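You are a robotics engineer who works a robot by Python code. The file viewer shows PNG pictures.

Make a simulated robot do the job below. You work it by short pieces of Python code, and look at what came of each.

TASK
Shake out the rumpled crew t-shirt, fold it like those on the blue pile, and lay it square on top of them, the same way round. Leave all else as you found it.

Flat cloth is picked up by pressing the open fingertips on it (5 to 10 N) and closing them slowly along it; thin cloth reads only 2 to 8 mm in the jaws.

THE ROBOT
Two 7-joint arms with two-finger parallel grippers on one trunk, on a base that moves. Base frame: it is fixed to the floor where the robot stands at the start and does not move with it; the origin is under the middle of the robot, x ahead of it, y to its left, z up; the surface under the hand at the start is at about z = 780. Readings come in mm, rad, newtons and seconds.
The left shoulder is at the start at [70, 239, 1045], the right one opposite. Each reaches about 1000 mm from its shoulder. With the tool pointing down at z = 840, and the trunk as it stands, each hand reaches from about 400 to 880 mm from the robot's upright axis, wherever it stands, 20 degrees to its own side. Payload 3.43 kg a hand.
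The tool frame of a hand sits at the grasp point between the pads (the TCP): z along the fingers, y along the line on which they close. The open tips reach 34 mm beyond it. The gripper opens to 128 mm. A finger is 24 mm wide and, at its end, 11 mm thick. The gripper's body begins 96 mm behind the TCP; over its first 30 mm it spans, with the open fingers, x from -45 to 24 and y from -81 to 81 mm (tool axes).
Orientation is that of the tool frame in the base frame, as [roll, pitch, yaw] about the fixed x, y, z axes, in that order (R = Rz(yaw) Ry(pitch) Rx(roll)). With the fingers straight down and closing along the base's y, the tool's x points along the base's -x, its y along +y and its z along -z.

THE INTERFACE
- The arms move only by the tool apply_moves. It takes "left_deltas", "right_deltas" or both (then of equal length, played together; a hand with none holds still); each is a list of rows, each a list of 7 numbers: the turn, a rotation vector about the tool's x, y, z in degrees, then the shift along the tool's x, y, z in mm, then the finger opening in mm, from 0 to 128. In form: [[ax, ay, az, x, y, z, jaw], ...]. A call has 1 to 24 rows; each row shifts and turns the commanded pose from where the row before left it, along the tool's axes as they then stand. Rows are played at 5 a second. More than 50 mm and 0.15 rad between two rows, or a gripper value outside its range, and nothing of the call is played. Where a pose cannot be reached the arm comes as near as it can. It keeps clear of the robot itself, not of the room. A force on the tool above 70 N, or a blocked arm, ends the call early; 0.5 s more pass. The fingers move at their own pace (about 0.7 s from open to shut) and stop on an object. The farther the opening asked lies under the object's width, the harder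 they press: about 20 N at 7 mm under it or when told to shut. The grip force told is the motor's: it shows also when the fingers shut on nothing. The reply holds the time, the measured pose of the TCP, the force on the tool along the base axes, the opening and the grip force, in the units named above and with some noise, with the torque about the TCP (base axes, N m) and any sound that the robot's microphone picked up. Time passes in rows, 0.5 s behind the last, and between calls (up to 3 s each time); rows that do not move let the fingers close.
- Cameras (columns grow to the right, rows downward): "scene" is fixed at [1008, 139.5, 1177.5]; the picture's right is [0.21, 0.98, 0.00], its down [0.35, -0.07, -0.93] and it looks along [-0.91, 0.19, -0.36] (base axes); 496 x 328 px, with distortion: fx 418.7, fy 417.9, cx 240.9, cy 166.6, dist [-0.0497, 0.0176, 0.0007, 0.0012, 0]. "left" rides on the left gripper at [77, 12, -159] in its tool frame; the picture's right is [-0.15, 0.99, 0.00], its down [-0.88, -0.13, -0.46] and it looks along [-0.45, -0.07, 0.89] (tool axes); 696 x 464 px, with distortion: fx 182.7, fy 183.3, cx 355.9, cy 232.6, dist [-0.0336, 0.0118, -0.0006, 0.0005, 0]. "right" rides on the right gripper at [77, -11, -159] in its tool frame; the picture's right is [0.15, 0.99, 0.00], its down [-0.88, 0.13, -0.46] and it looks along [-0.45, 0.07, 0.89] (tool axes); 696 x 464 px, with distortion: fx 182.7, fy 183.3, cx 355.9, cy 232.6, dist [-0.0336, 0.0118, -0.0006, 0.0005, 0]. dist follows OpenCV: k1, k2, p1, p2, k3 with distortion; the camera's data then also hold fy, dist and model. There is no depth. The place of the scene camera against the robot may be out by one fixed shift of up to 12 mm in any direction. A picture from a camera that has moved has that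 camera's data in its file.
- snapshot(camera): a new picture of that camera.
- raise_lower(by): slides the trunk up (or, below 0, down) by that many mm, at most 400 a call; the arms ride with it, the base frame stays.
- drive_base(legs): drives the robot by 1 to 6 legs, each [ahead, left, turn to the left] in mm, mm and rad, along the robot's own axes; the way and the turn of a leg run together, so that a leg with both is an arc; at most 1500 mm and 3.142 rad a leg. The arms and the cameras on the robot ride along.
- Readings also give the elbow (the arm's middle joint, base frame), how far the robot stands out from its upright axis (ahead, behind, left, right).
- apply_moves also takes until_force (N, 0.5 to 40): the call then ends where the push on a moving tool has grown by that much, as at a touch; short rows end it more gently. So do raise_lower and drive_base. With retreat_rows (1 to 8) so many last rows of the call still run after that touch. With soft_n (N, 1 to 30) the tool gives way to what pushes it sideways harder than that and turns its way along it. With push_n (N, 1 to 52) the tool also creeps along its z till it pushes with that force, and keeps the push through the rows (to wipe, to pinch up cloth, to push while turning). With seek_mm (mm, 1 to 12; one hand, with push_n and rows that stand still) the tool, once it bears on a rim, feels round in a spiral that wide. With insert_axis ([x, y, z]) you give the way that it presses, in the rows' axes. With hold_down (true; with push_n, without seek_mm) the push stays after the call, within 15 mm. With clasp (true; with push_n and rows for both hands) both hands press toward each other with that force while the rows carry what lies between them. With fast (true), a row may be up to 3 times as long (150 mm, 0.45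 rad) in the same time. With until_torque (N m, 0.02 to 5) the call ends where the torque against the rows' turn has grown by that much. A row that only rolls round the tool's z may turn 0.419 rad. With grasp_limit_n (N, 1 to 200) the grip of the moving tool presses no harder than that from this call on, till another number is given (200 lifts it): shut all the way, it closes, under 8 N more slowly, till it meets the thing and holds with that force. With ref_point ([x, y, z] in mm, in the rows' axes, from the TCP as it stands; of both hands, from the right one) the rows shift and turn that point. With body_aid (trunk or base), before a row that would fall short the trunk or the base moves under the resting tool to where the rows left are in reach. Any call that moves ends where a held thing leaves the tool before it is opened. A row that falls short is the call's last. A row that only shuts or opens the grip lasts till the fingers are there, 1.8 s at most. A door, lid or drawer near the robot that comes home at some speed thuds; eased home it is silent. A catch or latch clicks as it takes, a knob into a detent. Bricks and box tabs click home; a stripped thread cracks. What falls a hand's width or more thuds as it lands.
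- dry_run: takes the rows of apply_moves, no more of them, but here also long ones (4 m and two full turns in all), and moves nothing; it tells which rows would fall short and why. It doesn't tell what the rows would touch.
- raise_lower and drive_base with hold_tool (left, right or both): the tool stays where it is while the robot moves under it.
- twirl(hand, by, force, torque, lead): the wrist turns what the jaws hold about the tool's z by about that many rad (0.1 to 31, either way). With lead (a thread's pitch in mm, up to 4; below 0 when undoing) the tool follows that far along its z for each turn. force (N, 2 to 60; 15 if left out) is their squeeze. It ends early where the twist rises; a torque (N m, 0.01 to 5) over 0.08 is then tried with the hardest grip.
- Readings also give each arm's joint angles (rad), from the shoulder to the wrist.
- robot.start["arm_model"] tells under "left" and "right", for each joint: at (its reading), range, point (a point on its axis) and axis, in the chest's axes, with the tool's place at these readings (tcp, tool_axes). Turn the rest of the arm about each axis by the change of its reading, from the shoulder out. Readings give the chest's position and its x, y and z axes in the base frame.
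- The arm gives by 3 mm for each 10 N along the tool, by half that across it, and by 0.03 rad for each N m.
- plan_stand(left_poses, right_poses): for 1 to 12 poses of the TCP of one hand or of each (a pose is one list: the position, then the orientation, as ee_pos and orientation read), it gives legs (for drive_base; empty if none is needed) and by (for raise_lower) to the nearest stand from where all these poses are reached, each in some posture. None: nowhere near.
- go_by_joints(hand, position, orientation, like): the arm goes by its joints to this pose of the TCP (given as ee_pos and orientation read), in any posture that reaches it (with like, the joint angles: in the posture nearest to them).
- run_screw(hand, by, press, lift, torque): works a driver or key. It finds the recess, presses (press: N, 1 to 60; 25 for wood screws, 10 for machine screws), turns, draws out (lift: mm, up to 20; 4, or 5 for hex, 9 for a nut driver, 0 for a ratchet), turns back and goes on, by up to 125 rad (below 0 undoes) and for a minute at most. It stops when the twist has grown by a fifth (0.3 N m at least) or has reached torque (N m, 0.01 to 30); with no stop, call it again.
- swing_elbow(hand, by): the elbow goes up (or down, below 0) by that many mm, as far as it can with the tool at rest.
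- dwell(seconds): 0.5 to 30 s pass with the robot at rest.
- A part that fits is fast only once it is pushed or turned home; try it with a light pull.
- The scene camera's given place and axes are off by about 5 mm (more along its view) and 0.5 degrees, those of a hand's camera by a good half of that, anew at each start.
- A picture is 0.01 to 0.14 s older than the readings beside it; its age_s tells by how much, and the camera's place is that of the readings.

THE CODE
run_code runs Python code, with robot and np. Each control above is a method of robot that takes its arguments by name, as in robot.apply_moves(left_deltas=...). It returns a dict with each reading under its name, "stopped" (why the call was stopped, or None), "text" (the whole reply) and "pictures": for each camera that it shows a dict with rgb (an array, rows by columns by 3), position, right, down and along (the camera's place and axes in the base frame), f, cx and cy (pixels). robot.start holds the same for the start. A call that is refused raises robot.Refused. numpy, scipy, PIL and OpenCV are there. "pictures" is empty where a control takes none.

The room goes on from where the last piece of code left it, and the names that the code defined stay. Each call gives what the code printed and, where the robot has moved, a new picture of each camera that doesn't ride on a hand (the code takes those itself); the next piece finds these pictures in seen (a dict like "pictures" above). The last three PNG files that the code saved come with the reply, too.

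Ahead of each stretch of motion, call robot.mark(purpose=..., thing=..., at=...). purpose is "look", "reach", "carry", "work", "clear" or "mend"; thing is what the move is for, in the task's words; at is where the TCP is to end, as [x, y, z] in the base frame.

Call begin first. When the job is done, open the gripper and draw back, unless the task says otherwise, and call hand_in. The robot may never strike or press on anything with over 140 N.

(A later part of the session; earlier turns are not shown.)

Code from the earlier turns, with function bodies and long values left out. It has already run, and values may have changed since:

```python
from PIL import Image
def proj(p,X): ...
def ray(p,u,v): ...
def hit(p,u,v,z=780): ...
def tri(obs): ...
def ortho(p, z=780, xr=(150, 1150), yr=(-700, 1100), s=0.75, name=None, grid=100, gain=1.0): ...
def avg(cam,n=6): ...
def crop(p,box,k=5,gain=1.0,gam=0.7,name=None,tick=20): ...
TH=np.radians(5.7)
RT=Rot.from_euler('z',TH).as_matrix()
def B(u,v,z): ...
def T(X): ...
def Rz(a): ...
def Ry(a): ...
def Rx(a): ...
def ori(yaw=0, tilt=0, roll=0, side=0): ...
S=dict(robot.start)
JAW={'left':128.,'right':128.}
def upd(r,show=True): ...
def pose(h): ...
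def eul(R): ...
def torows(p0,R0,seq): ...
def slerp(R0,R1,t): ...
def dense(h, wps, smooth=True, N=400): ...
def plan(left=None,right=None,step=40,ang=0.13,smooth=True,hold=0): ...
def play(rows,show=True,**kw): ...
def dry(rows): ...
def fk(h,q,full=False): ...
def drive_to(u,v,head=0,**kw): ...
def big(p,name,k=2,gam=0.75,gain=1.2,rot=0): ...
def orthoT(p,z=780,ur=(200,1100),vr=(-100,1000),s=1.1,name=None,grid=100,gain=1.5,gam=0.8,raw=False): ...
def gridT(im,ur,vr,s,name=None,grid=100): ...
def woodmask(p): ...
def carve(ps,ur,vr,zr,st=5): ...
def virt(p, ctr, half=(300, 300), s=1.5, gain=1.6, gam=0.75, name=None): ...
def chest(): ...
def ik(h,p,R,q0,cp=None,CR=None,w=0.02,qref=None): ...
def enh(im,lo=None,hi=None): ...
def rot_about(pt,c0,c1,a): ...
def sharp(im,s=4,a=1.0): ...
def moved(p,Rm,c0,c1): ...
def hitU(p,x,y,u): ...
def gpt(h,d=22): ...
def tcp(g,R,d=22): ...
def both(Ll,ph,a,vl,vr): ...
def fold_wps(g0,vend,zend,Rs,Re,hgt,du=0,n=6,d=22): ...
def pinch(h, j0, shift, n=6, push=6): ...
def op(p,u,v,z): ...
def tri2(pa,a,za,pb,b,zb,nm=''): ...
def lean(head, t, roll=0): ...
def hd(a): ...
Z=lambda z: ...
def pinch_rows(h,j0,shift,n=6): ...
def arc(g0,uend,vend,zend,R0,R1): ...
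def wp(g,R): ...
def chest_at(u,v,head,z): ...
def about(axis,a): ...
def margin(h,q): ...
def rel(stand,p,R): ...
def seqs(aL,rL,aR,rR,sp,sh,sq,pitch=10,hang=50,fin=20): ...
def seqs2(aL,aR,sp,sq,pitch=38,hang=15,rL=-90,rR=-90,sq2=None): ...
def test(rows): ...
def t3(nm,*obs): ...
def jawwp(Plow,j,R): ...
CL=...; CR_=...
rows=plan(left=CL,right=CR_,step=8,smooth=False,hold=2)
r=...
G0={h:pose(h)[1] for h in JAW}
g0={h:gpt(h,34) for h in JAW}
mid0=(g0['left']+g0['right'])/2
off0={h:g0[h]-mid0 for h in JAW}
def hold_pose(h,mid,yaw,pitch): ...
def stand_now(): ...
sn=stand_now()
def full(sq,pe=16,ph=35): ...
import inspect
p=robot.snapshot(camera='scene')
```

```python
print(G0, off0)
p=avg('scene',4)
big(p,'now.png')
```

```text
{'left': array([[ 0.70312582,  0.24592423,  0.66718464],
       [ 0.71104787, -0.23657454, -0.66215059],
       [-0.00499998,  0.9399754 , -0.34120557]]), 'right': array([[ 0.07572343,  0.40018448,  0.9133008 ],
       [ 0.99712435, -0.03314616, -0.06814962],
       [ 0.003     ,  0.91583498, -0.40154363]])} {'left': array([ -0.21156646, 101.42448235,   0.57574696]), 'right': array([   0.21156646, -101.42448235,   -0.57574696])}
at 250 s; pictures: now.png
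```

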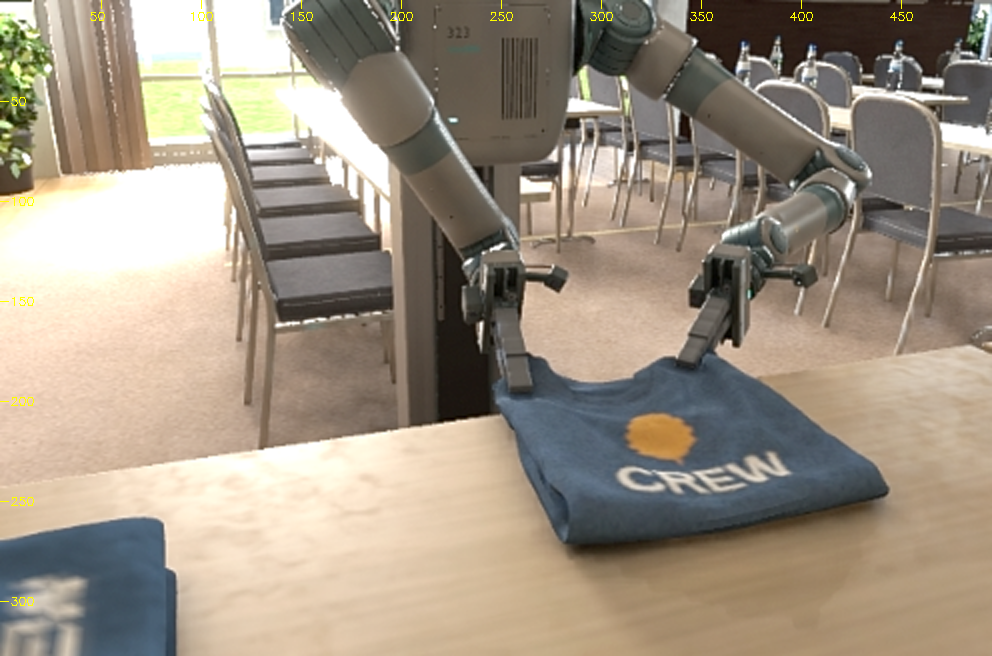

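```python
sq=(-50,-440,17,1250.7)
robot.mark(purpose='carry',thing='folded crew t-shirt',at=[float(x) for x in B(571,-335,842)])
r=upd(robot.raise_lower(by=100))
rows=plan(**{h:[hold_pose(h,(290,424,1020),0,20)+(0,),hold_pose(h,(330,440,1190),0,35)+(0,)] for h in JAW},step=35)
d=dry(rows)
if 'every row is in reach' in d['text']:
    play(rows)
p=avg('scene',3); big(p,'now.png')
```

```text
stopped: None t 252.0 base [-465.6, 424.4, 0.082] chest z 1251.4
  left uvz [215.7 550.8 902.9] F [-0.1, 0.0, -0.5] open 9.1 20.5 q [ 0.73  0.82 -1.19  1.93  0.48 -0.32 -1.05]
  right uvz [205.7 328.1 903.5] F [0.4, 0.2, -0.5] open 10.2 18.3 q [ 1.68  0.15 -2.56  2.09 -2.86  1.65  1.06]
dry(11 rows): every row is in reach
stopped: None t 255.5 base [-465.6, 424.4, 0.082] chest z 1250.1
  left uvz [ 317.   566.1 1214.9] F [-1.0, -1.3, -1.3] open 8.7 20.1 q [ 1.63  0.71 -1.35  1.54  1.91 -0.98 -1.36]
  right uvz [ 312.6  337.9 1216.6] F [-0.4, 0.8, -0.4] open 9.6 18.1 q [ 2.18  0.35 -2.05  1.6  -1.57  1.25 -0.26]
at 256 s; pictures: scene, now.png
```

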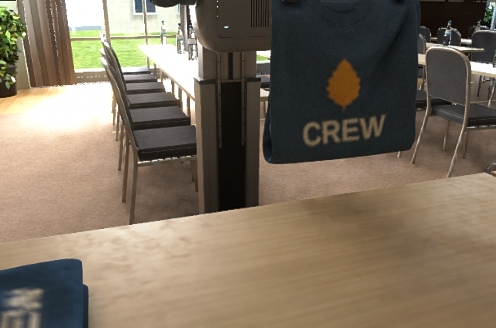

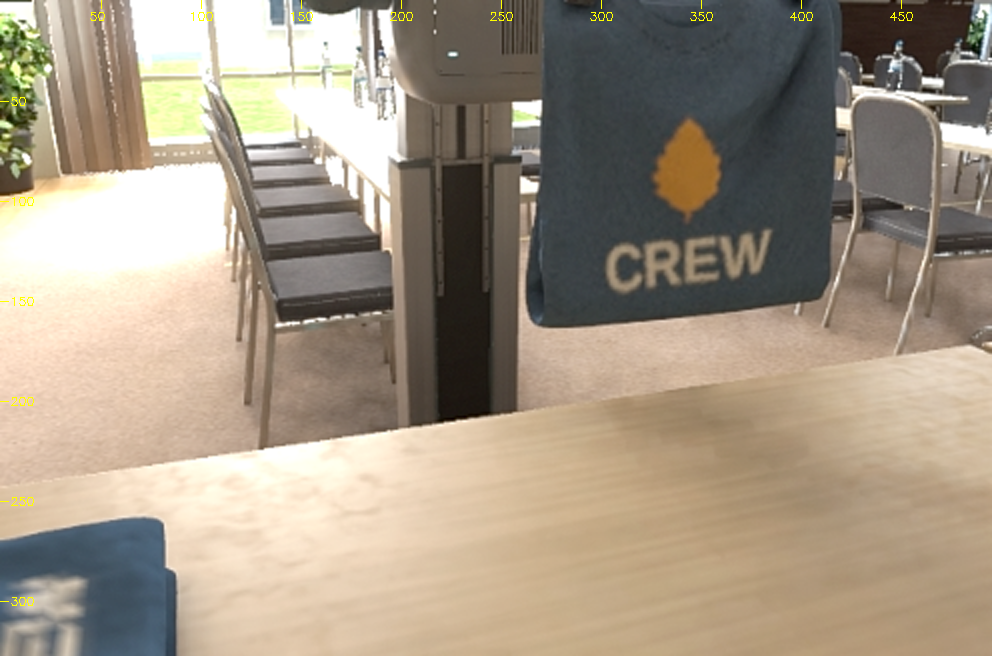

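```python
tg={h:rel(sq,*hold_pose(h,(571,-75,1190),90,35)) for h in JAW}
tips={h:T(tg[h][0]+tg[h][1][:,2]*34) for h in JAW}
mid=(tips['left']+tips['right'])/2; dv=tips['left']-tips['right']
yaw=np.degrees(np.arctan2(dv[1],dv[0]))-90
print(tips,mid,yaw)
m0=np.array([330,440,1190.])
W={h:[hold_pose(h,m0+(mid-m0)*a,yaw*a,35)+(0,) for a in np.linspace(0,1,7)[1:]] for h in JAW}
rows=plan(**W,step=35,ang=0.11)
d=dry(rows)
print(S['stands out'])
```

```text
{'left': array([ 185.73061502,  654.90311694, 1189.97574696]), 'right': array([ 378.78030188,  592.6158797 , 1188.82425304])} [ 282.25545845  623.75949832 1189.4       ] 72.11776991433038
dry(13 rows): every row is in reach
[768.0, 299.0, 578.0, 439.0]
at 256 s; pictures: scene
```

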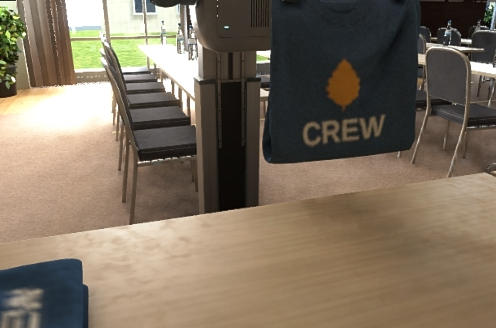

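```python
play(rows)
pl=avg('left',2); pr=avg('right',2)
big(pl,'l.png'); big(pr,'r.png')
```

```text
stopped: None t 259.5 base [-465.6, 424.4, 0.082] chest z 1251.0
  left uvz [ 159.3  651.5 1207.8] F [-0.1, -0.6, -0.6] open 8.5 20.0 q [ 1.86  0.76 -1.52  2.42  1.   -1.72  0.72]
  right uvz [ 366.4  582.9 1216.7] F [-0.2, -0.3, -0.5] open 9.7 18.0 q [ 1.87  0.05 -1.65  0.97 -1.27  1.12 -1.81]
at 260 s; pictures: scene, l.png, r.png
```

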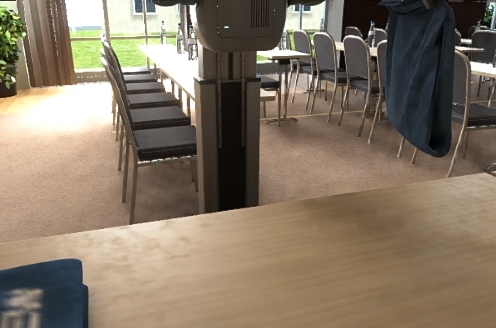

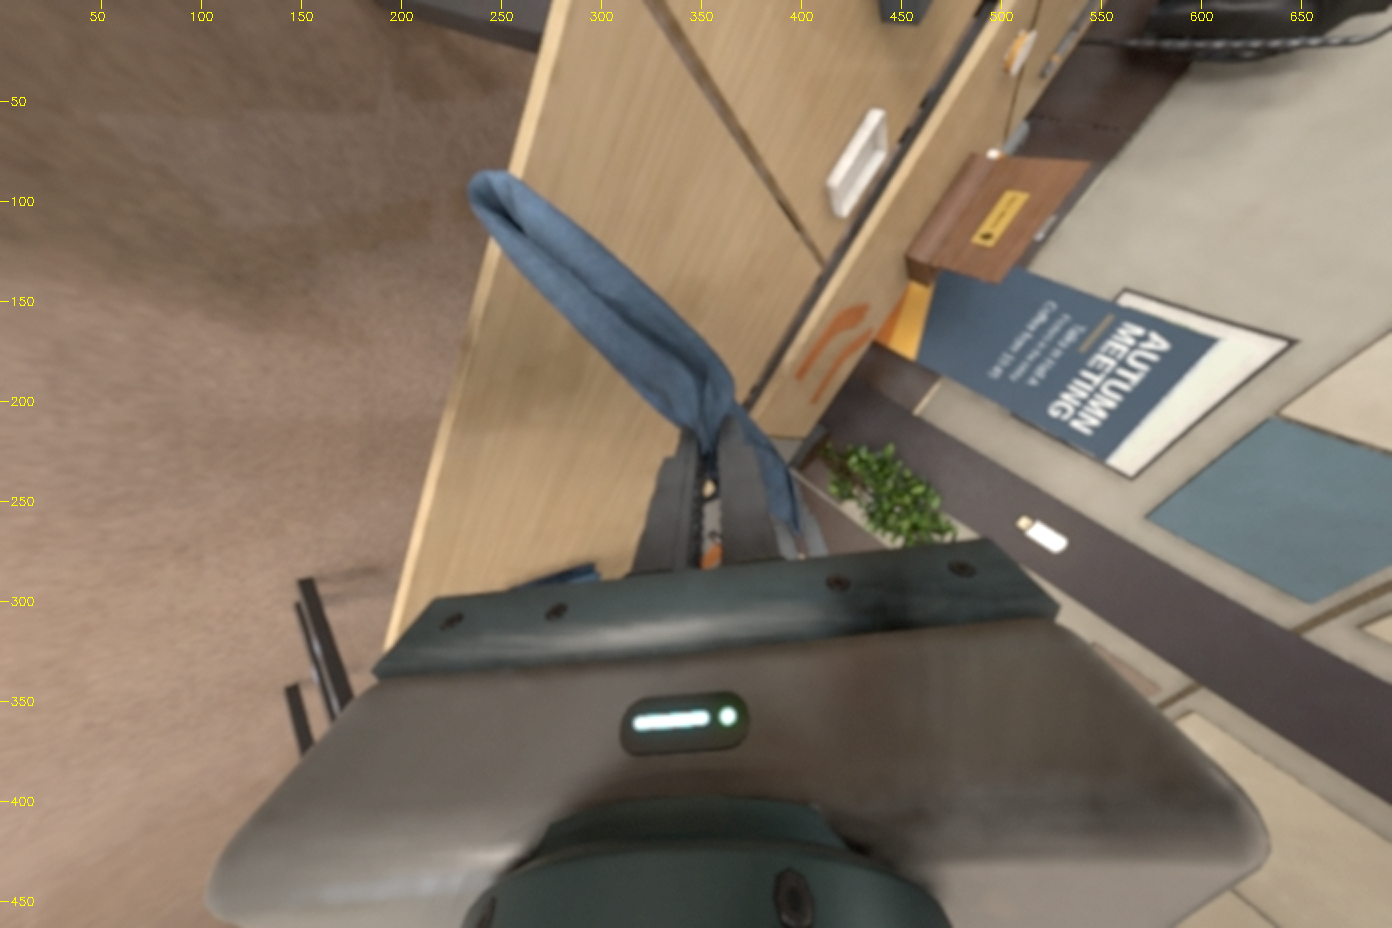

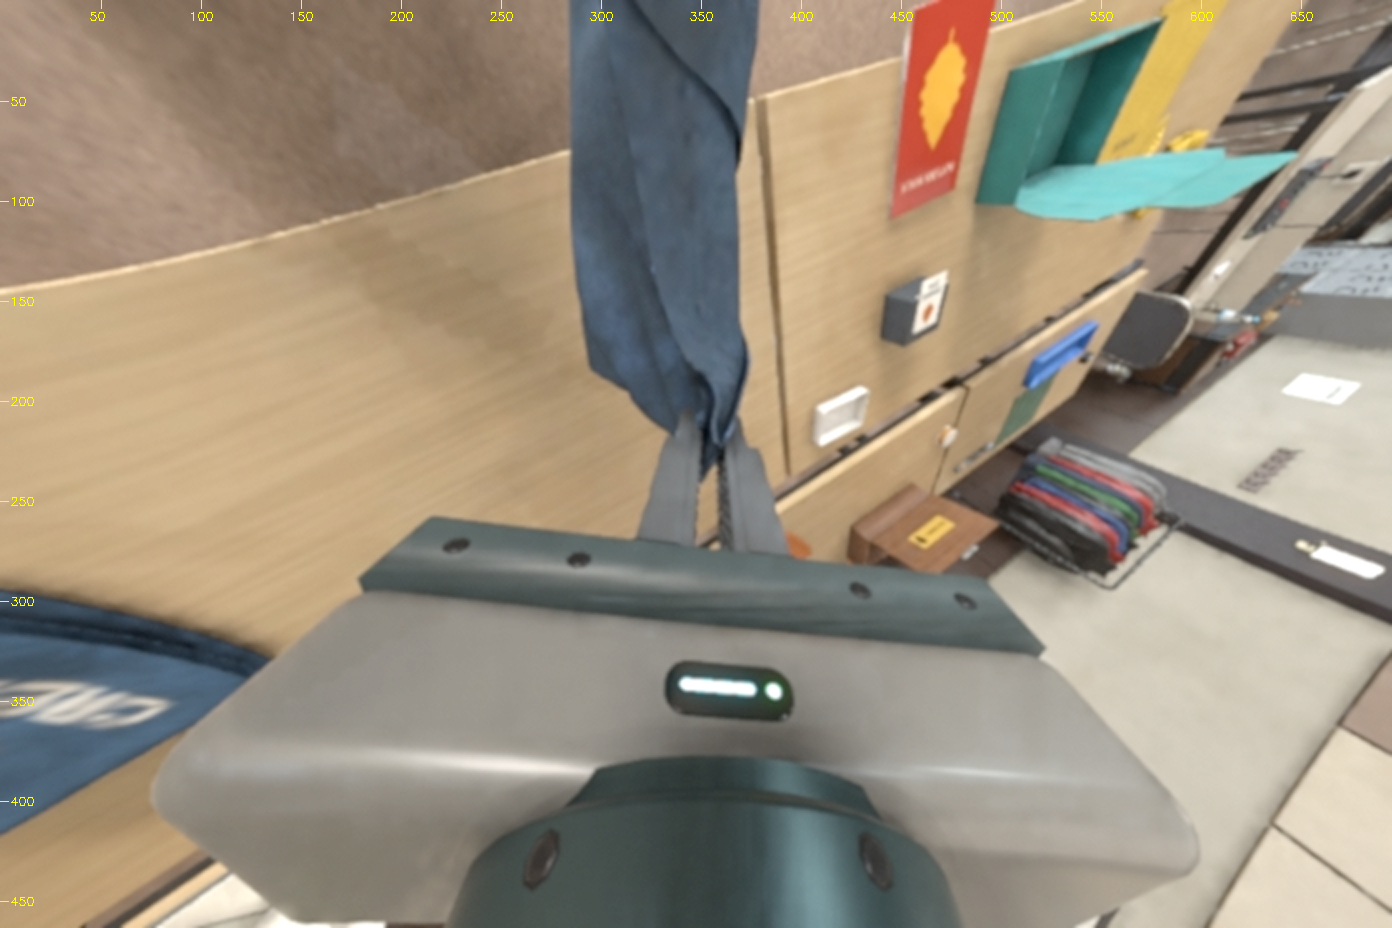

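```python
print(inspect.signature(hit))
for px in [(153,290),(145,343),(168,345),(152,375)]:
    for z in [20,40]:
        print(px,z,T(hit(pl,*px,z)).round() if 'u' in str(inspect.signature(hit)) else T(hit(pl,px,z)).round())
print(S['stands out'])
print(robot.start.get('stands out'))
```

```text
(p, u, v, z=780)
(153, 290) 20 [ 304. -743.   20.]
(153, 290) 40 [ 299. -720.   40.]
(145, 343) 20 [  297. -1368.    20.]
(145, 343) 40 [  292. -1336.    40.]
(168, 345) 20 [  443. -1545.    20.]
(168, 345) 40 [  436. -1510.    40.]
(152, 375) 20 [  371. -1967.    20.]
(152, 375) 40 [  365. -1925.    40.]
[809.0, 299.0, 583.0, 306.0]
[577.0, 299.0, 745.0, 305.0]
at 260 s; pictures: none, as the robot has not moved
```

```python
r=drive_to(-50,-440,17)
print(stand_now()); print(r['text'][:600])
for h in JAW: print(h,gpt(h,34))
ps=avg('scene',3); pl=avg('left',2); pr=avg('right',2)
big(ps,'s.png');big(pl,'l.png'); big(pr,'r.png')
```

```text
stopped: None t 265.8 base [-15.7, -443.0, 0.38] chest z 1250.7
  left uvz [ 441.2  -98.2 1209.8] F [0.8, 0.2, 0.3] open 8.4 20.2 q [ 1.86  0.76 -1.52  2.42  1.   -1.72  0.72]
  right uvz [ 657.8 -104.4 1217.7] F [0.4, 0.3, -1.0] open 9.7 18.1 q [ 1.87  0.05 -1.65  0.97 -1.27  1.12 -1.81]
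(np.float64(-59.62102158482333), np.float64(-439.2502974218482), np.float64(16.07239621497128), 1250.7)
t: 265.8
left_ee_pos: [448.8, -53.9, 1209.8]
left_orientation: [2.344, 0.461, 2.456]
left_contact_force: [0.8, 0.2, 0.3]
left_ft_torque: [0.05, 0.05, -0.05]
left_opening: 8.4
left_finger_force: 20.2
left_joint angles: [1.859, 0.757, -1.52, 2.421, 1.004, -1.724, 0.723]
left_elbow: [154.6, 173.9, 1346.5]
right_ee_pos: [664.9, -38.6, 1217.7]
right_orientation: [2.587, 0.097, 3.084]
right_contact_force: [0.4, 0.3, -1.0]
right_ft_torque: [-0.02, 0.06, -0.01]
right_opening: 9.7
right_finger_force: 18.1
right_joint angles: [1.866, 0.049, -1.649, 0.972, -1.267, 1.119, -1.806]
right_elbow: [515.1, -478
left [ 465.90007657  -88.46379099 1188.53228561]
right [ 663.34432122  -87.2008652  1188.93196124]
at 266 s; pictures: scene, s.png, l.png, r.png
```

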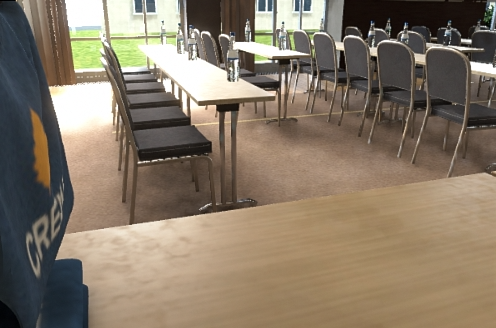

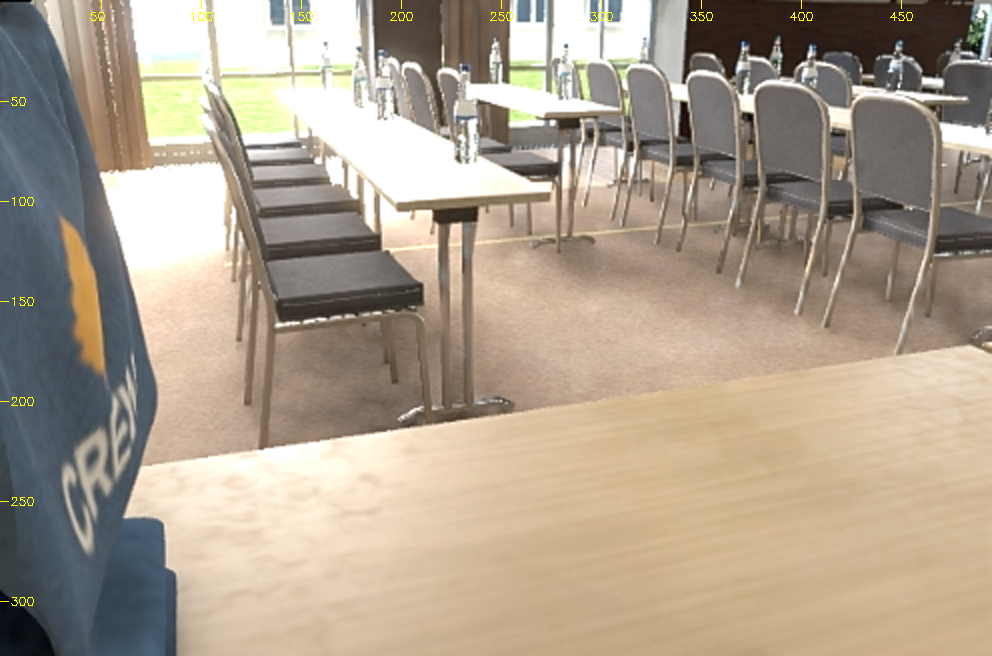

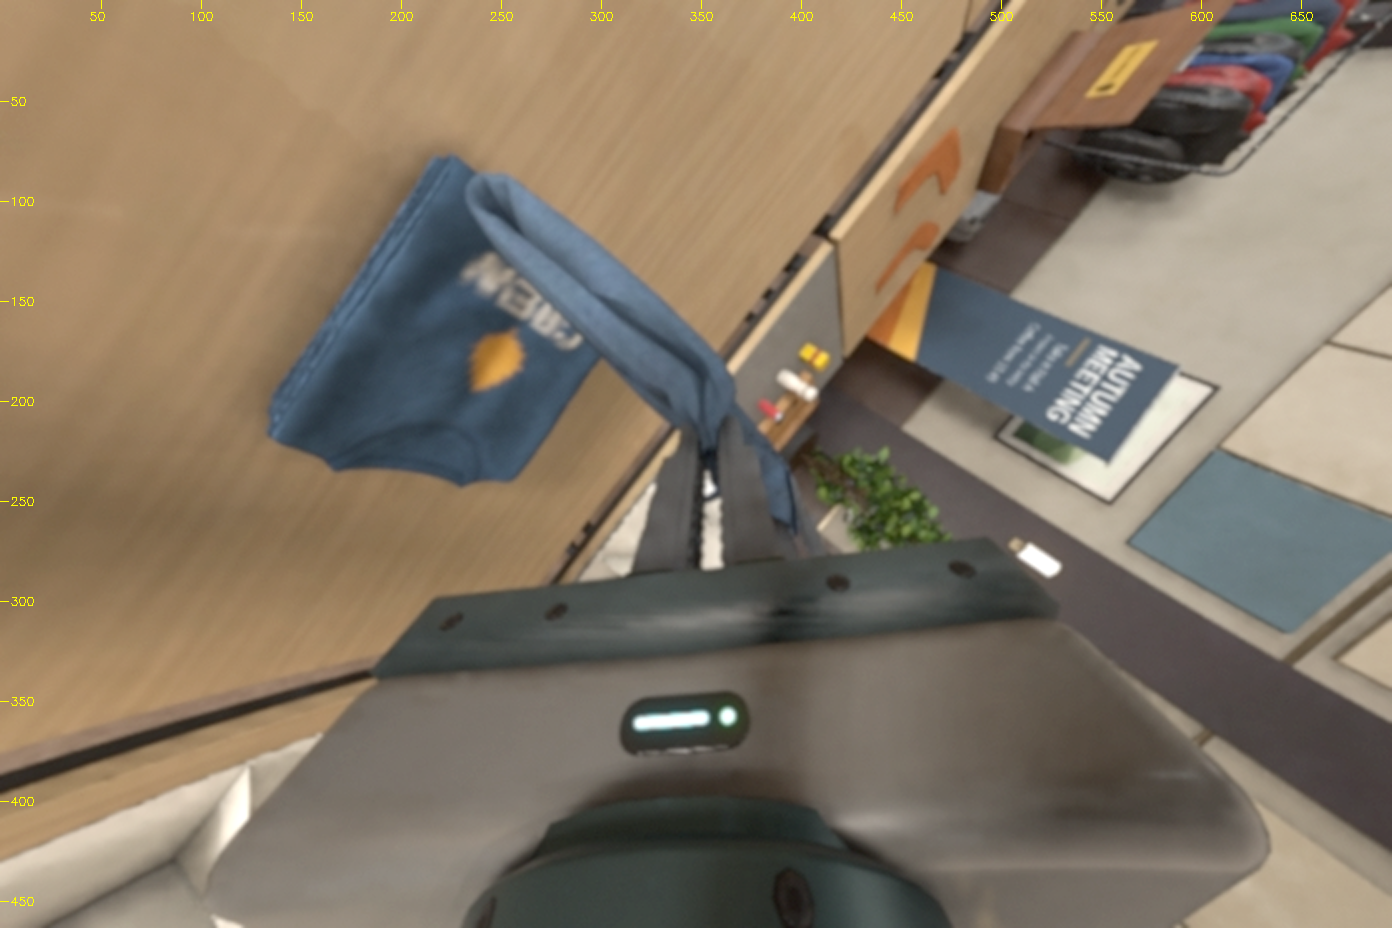

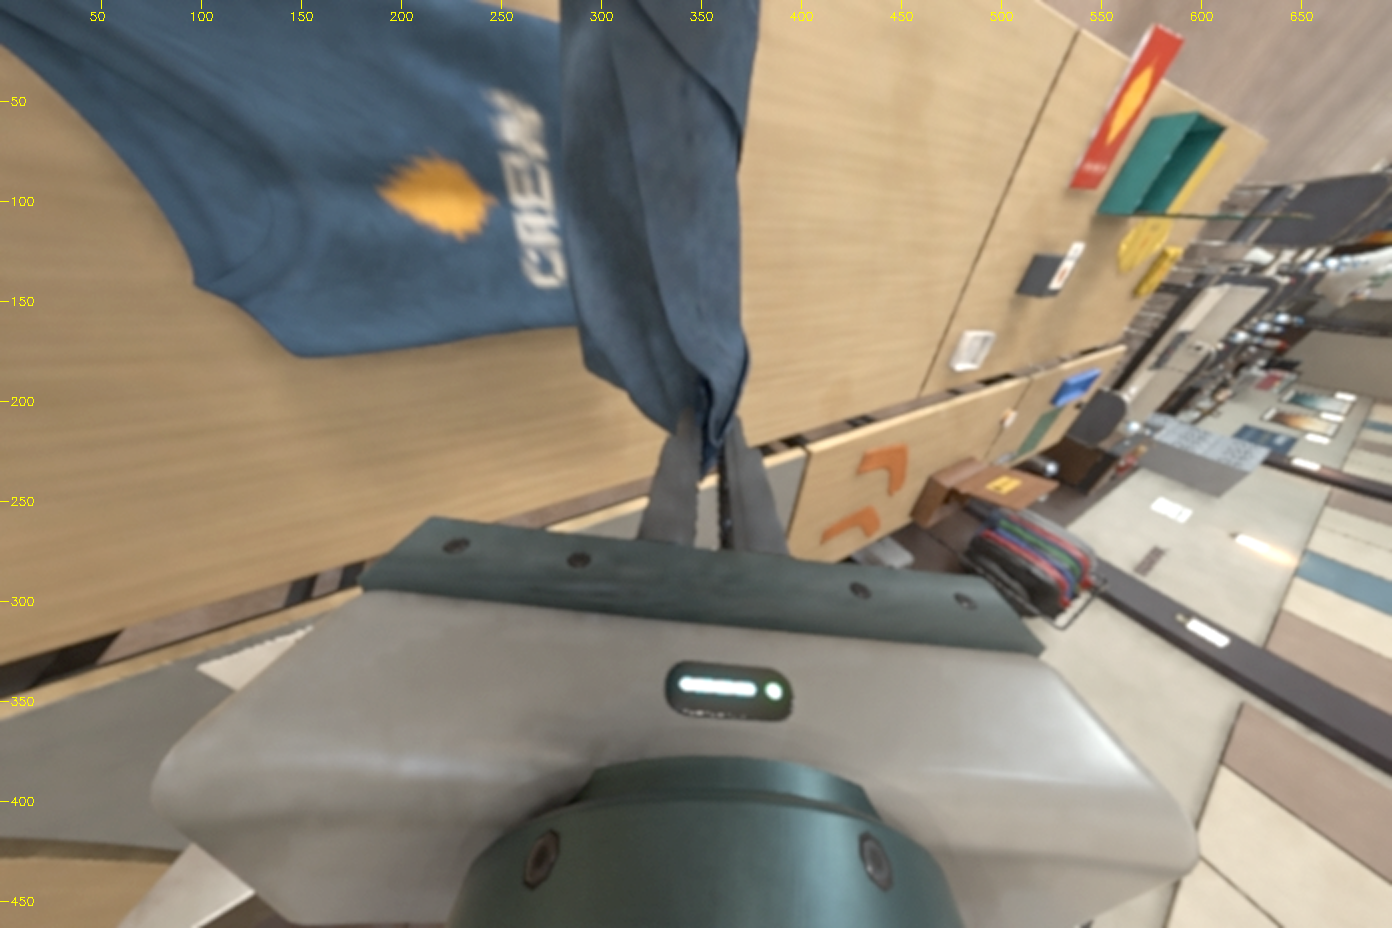

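```python
pl=avg('left',6); pr=avg('right',6); ps=avg('scene',4)
H1=(pl,pr,ps)
orthoT(pl,z=823,ur=(350,800),vr=(-480,60),s=2,grid=50,name='ol.png')
orthoT(pr,z=823,ur=(350,800),vr=(-480,60),s=2,grid=50,name='or.png')
crop(pl,(120,60,400,260),4,1.3,name='cl.png')
print(T(pl['position']),T(pr['position']))
```

```text
[ 278.64601455  -84.89480888 1283.        ] [ 554.96553147 -180.00908    1337.8       ]
at 267 s; pictures: ol.png, or.png, cl.png
```

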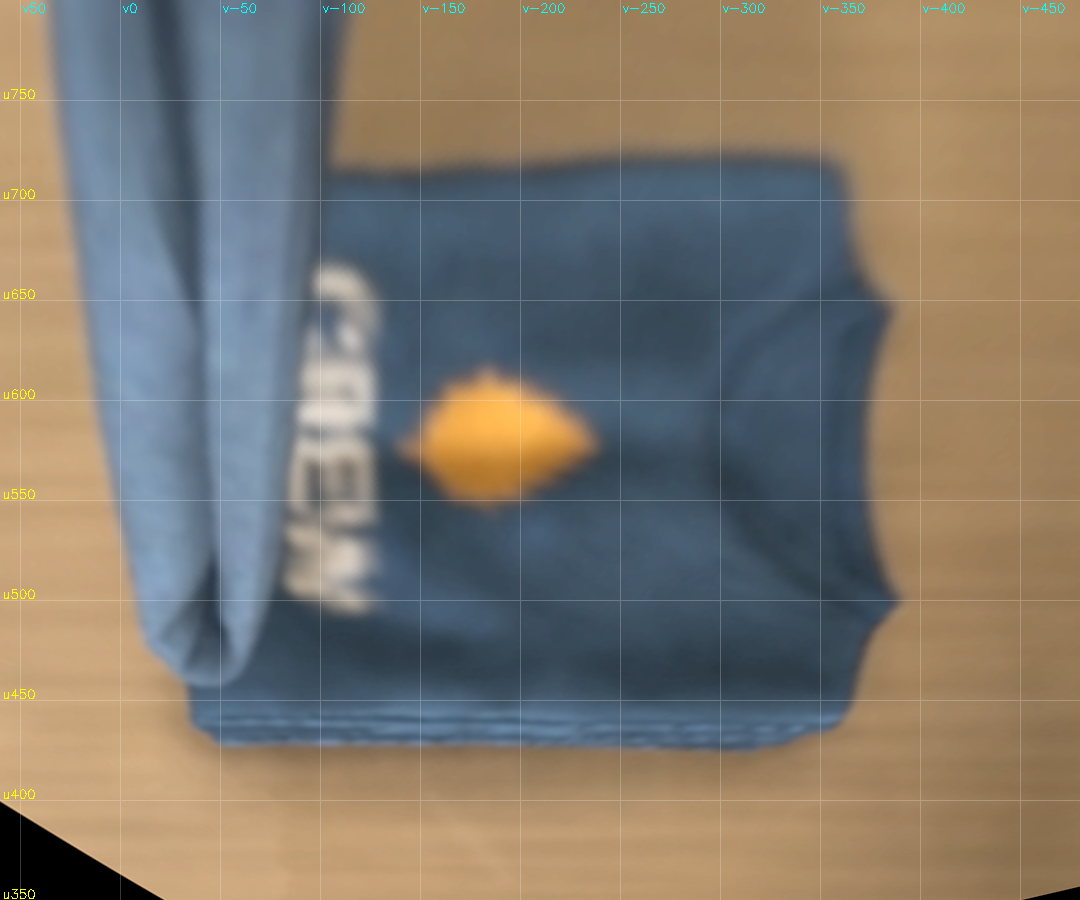

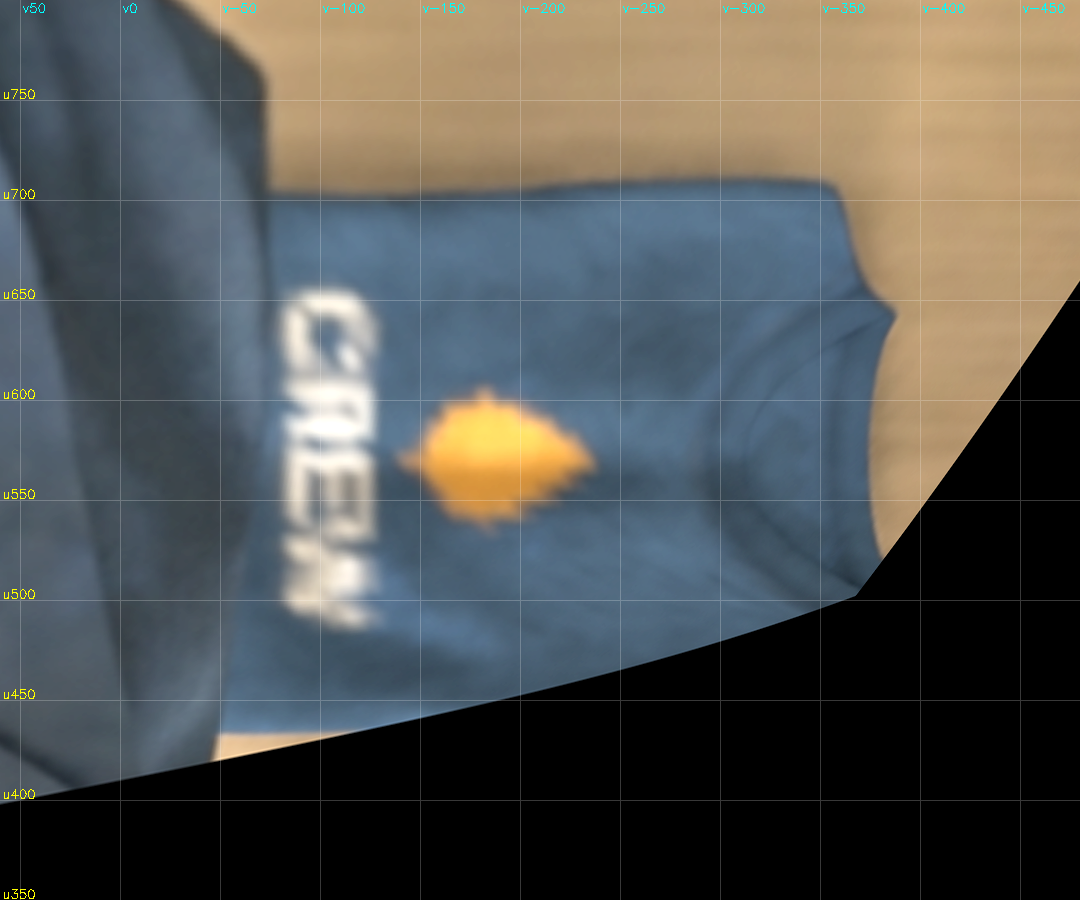

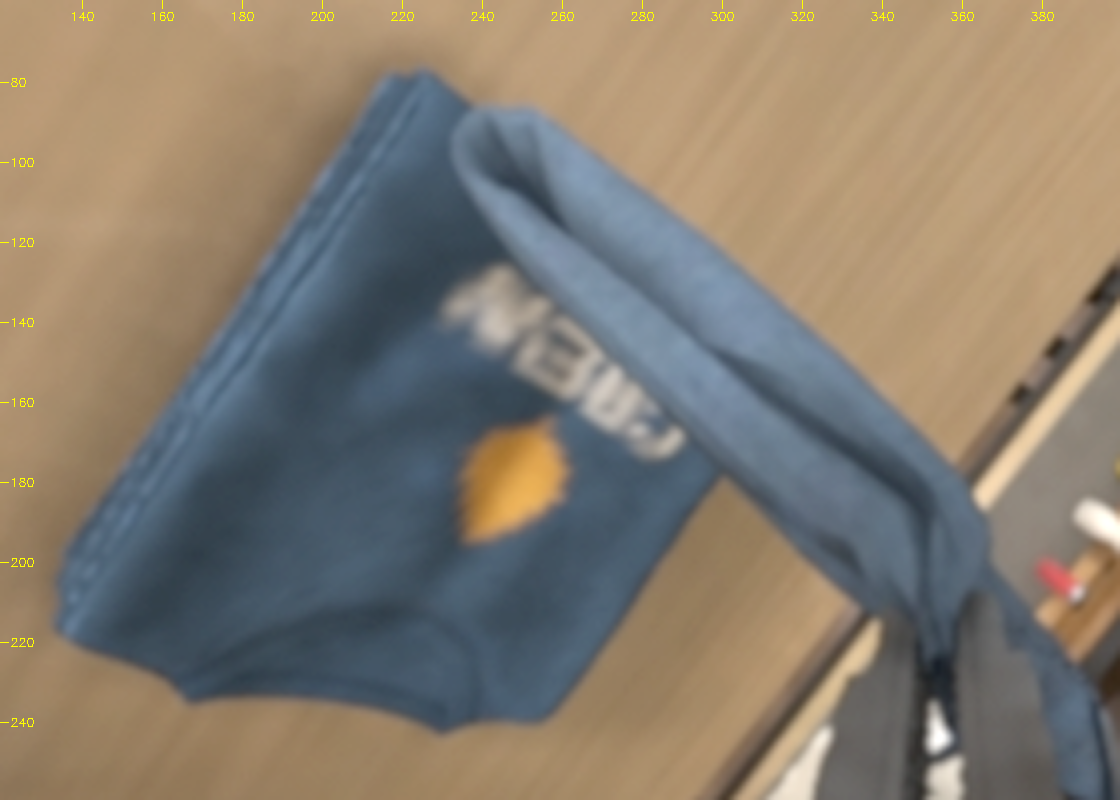

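```python
crop(ps,(0,130,130,328),5,2.2,name='cs.png')
crop(pr,(240,0,420,250),4,1.6,name='cr.png')
for P in [(434,-51,890),(434,-51,880),(719,-65,890),(719,-65,900),(434,-36,830),(705,-36,830),(434,-36,780)]:
    print(P,[np.round(proj(c,B(*P)),0) for c in (ps,pl,pr)])
```

```text
(434, -51, 890) [array([ 58., 221.]), array([236.,  92.]), array([289.,  -1.])]
(434, -51, 880) [array([ 59., 227.]), array([233.,  91.]), array([287.,   1.])]
(719, -65, 890) [array([ 13., 381.]), array([321., 178.]), array([301., 176.])]
(719, -65, 900) [array([ 10., 372.]), array([323., 180.]), array([302., 177.])]
(434, -36, 830) [array([ 75., 255.]), array([226.,  76.]), array([289.,  13.])]
(705, -36, 830) [array([ 63., 409.]), array([313., 160.]), array([304., 162.])]
(434, -36, 780) [array([ 80., 283.]), array([215.,  69.]), array([283.,  20.])]
at 267 s; pictures: cs.png, cr.png
```

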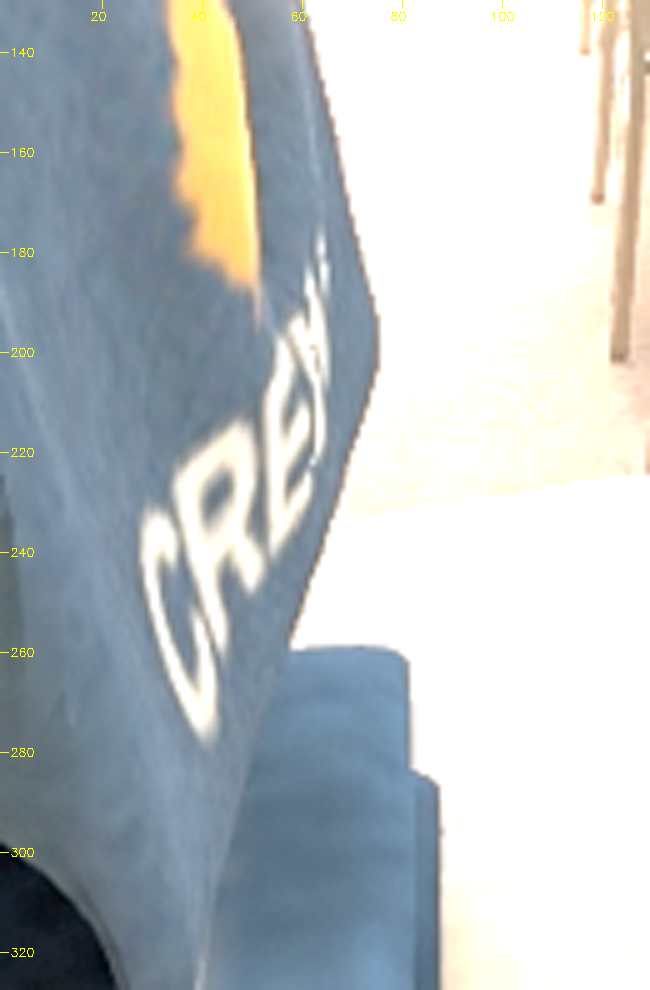

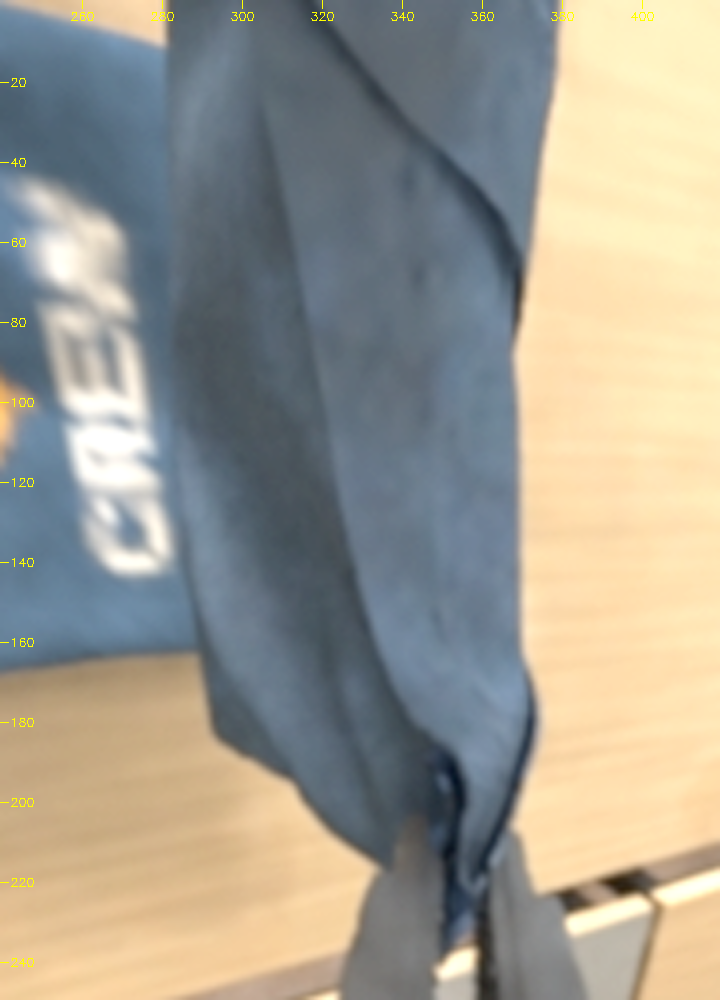

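```python
def hitU(p,x,y,u):
    d=RT.T@ray(p,x,y); c=T(p['position']); return c+d*(u-c[0])/d[0]
for px in [(264,158),(415,145),(270,163),(408,152),(290,1),(272,10),(419,10),(343,110),(343,60)]:
    print(px,hitU(p,*px,350).round(),hitU(p,*px,370).round())
print('fingertips then',proj(p,B(330,339,1190)),proj(p,B(330,541,1190)))
path=[((568,-65,1135),93,35),((568,-74,1098),93,35),((569,-150,1055),92,33),((570,-230,995),91,28),((570,-290,935),90,22),((570,-322,885),90,18),((570,-333,852),90,16)]
W={h:[hold_pose(h,*a)+(0,) for a in path] for h in JAW}
rows=plan(**W,step=25)
d=dry(rows)
```

```text
(264, 158) [350. 296. 919.] [370. 288. 927.]
(415, 145) [350. 628. 912.] [370. 610. 920.]
(270, 163) [350. 308. 908.] [370. 300. 916.]
(408, 152) [350. 613. 898.] [370. 596. 906.]
(290, 1) [ 350.  335. 1187.] [ 370.  326. 1186.]
(272, 10) [ 350.  304. 1173.] [ 370.  296. 1173.]
(419, 10) [ 350.  592. 1174.] [ 370.  575. 1174.]
(343, 110) [350. 451. 997.] [ 370.  438. 1003.]
(343, 60) [ 350.  442. 1089.] [ 370.  430. 1091.]
fingertips then [287.20526243  -0.99634598] [389.77371565   0.36011689]
dry(21 rows): every row is in reach
at 267 s; pictures: scene
```

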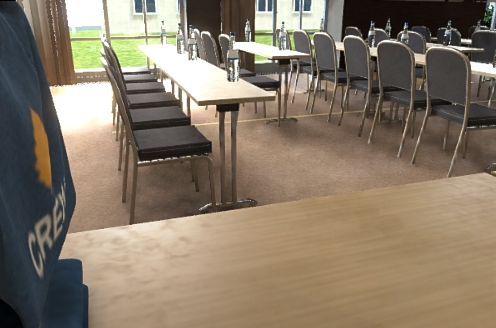

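```python
W={h:[hold_pose(h,*a)+(0,) for a in path[:-1]] for h in JAW}
rows=plan(**W,step=22)
play(rows)
for h in JAW: print(h,gpt(h,34))
pl=avg('left',4); pr=avg('right',4); ps=avg('scene',4)
H2=(pl,pr,ps)
crop(ps,(0,150,170,328),5,1.5,name='cs.png')
big(pl,'l.png'); big(pr,'r.png')
```

```text
stopped: None t 272.8 base [-15.7, -443.0, 0.38] chest z 1249.5
  left uvz [ 442.7 -338.1  903.7] F [0.3, -0.6, 0.3] open 8.4 19.7 q [ 1.56 -0.22 -2.25  2.01  0.76 -1.92  1.42]
  right uvz [ 665.5 -347.   906.3] F [-0.5, -0.1, -0.2] open 9.6 17.5 q [ 1.33  0.7  -1.69  1.55 -1.44  0.47 -2.06]
left [ 467.35190387 -322.44012501  886.32196922]
right [ 670.99663191 -322.02307722  883.90720298]
at 273 s; pictures: scene, cs.png, l.png, r.png
```

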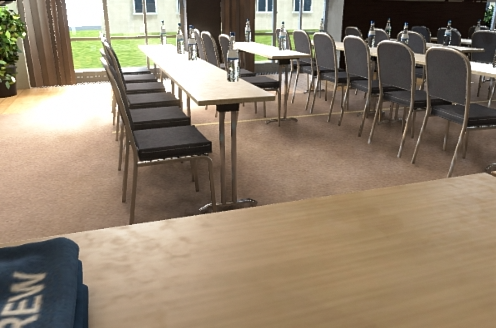

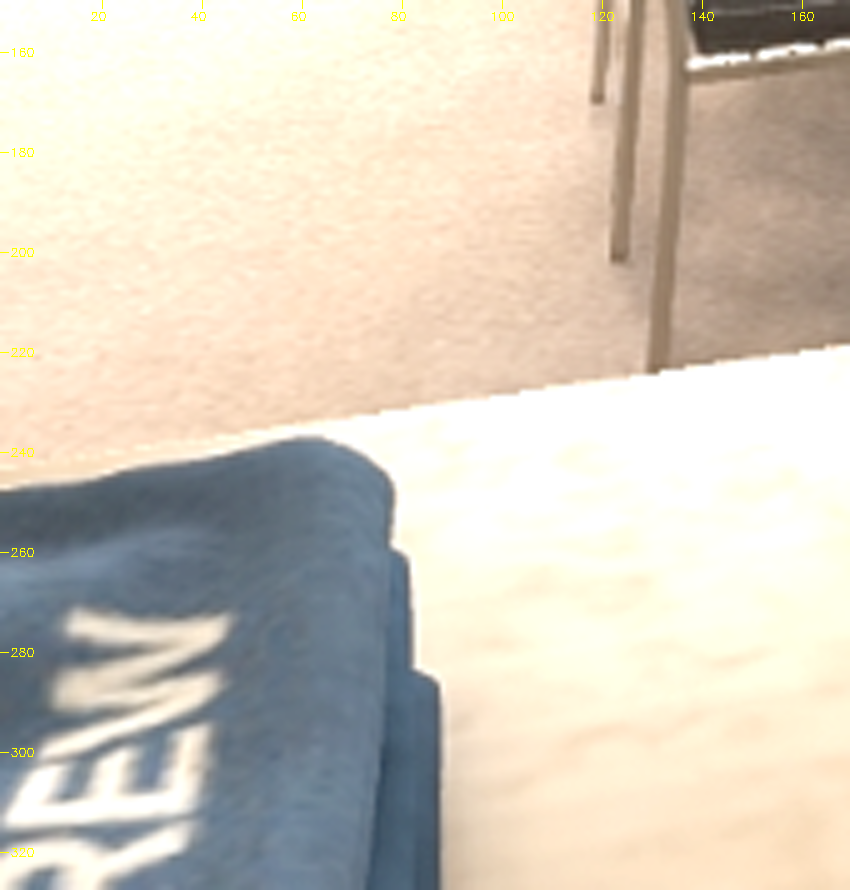

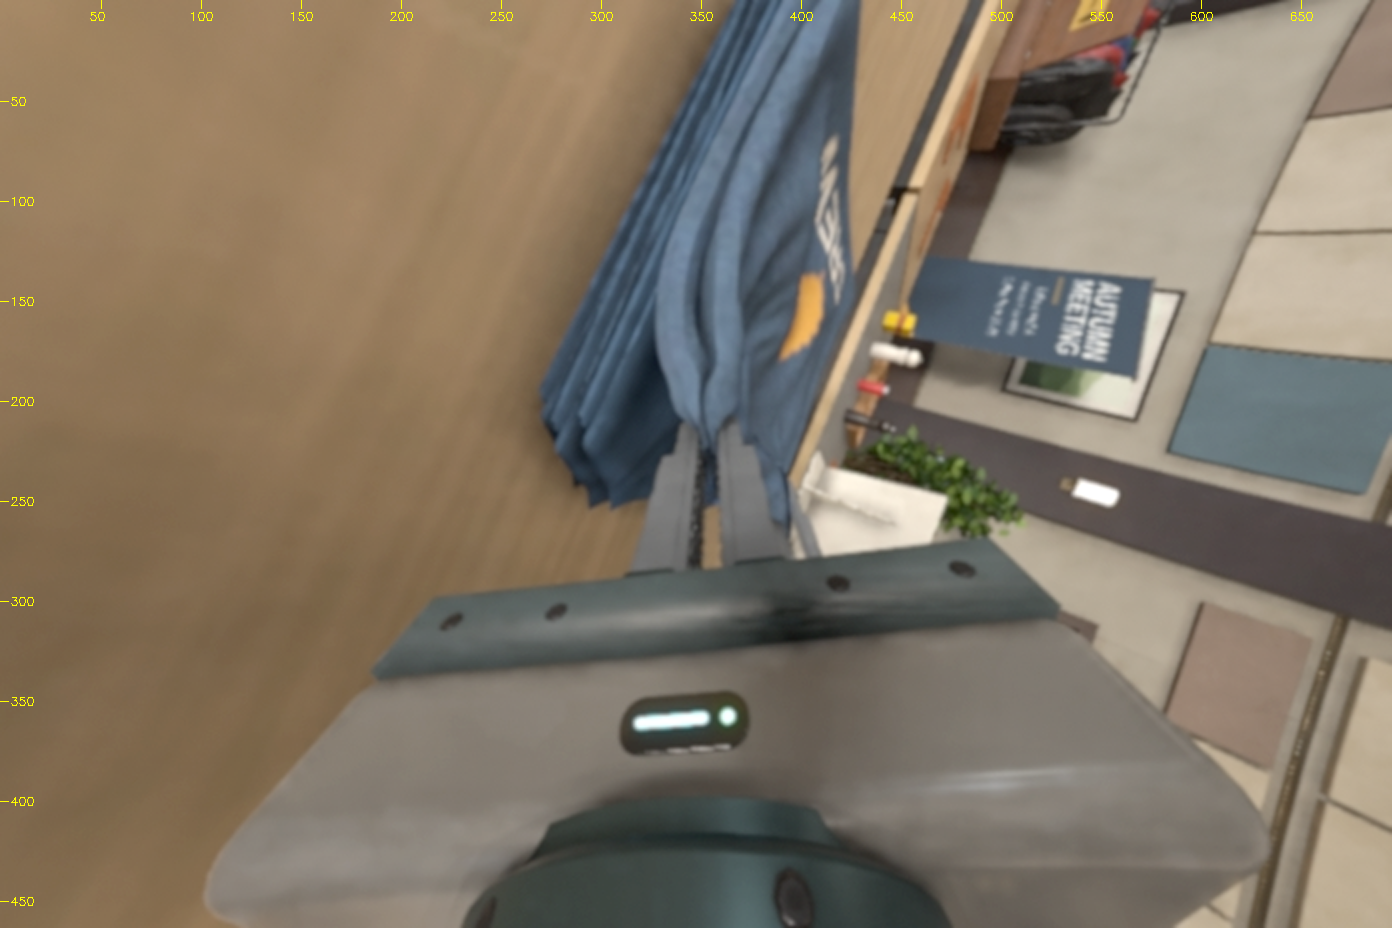

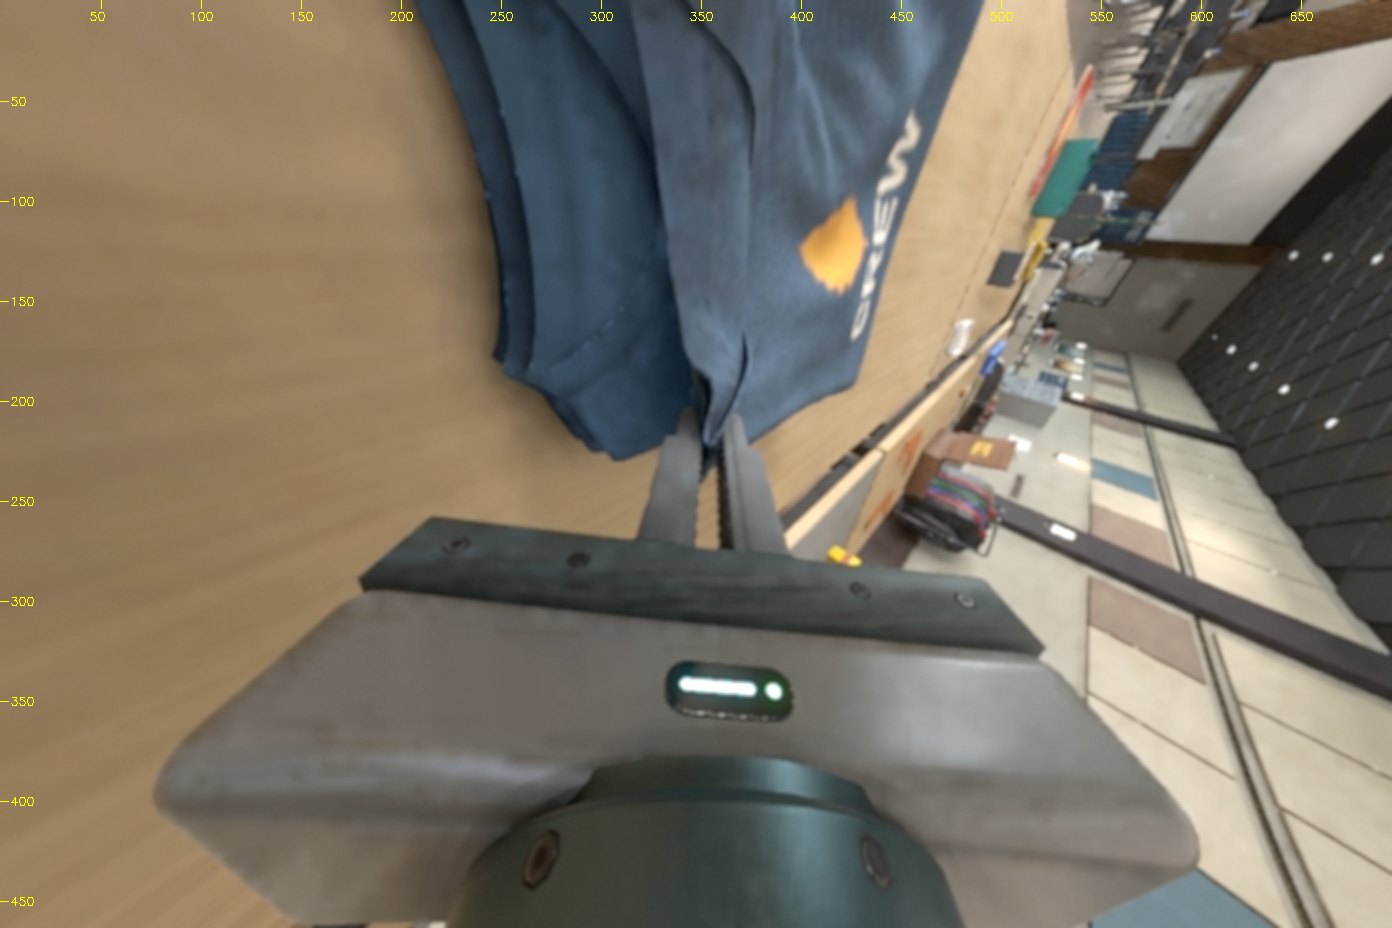

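```python
crop(H2[0],(255,150,405,270),7,1.5,name='cl.png')
crop(H2[1],(230,140,390,250),7,1.5,name='cr.png')
for nm,obs in [('far shoulder',[(H1[1],148,177),(H2[1],308,229),(H1[0],256,239)]),('far tip',[(H1[1],97,142),(H2[1],264,187),(H1[0],231,242)]),('near shoulder',[(H1[0],134,217),(H2[0],293,228)])]:
    X,e=tri(obs); print(nm,T(X).round(1),e)
```

```text
far shoulder [ 704.1 -350.8  832.8] [array([1.4, 0.5]), array([1. , 1.1]), array([-1.2,  0.1])]
far tip [ 644.1 -387.   818.8] [array([2.7, 0.7]), array([2.6, 2.8]), array([-2.1,  0.5])]
near shoulder [ 437.6 -357.5  831.1] [array([1. , 2.3]), array([-1.7, -3.8])]
at 273 s; pictures: cl.png, cr.png
```

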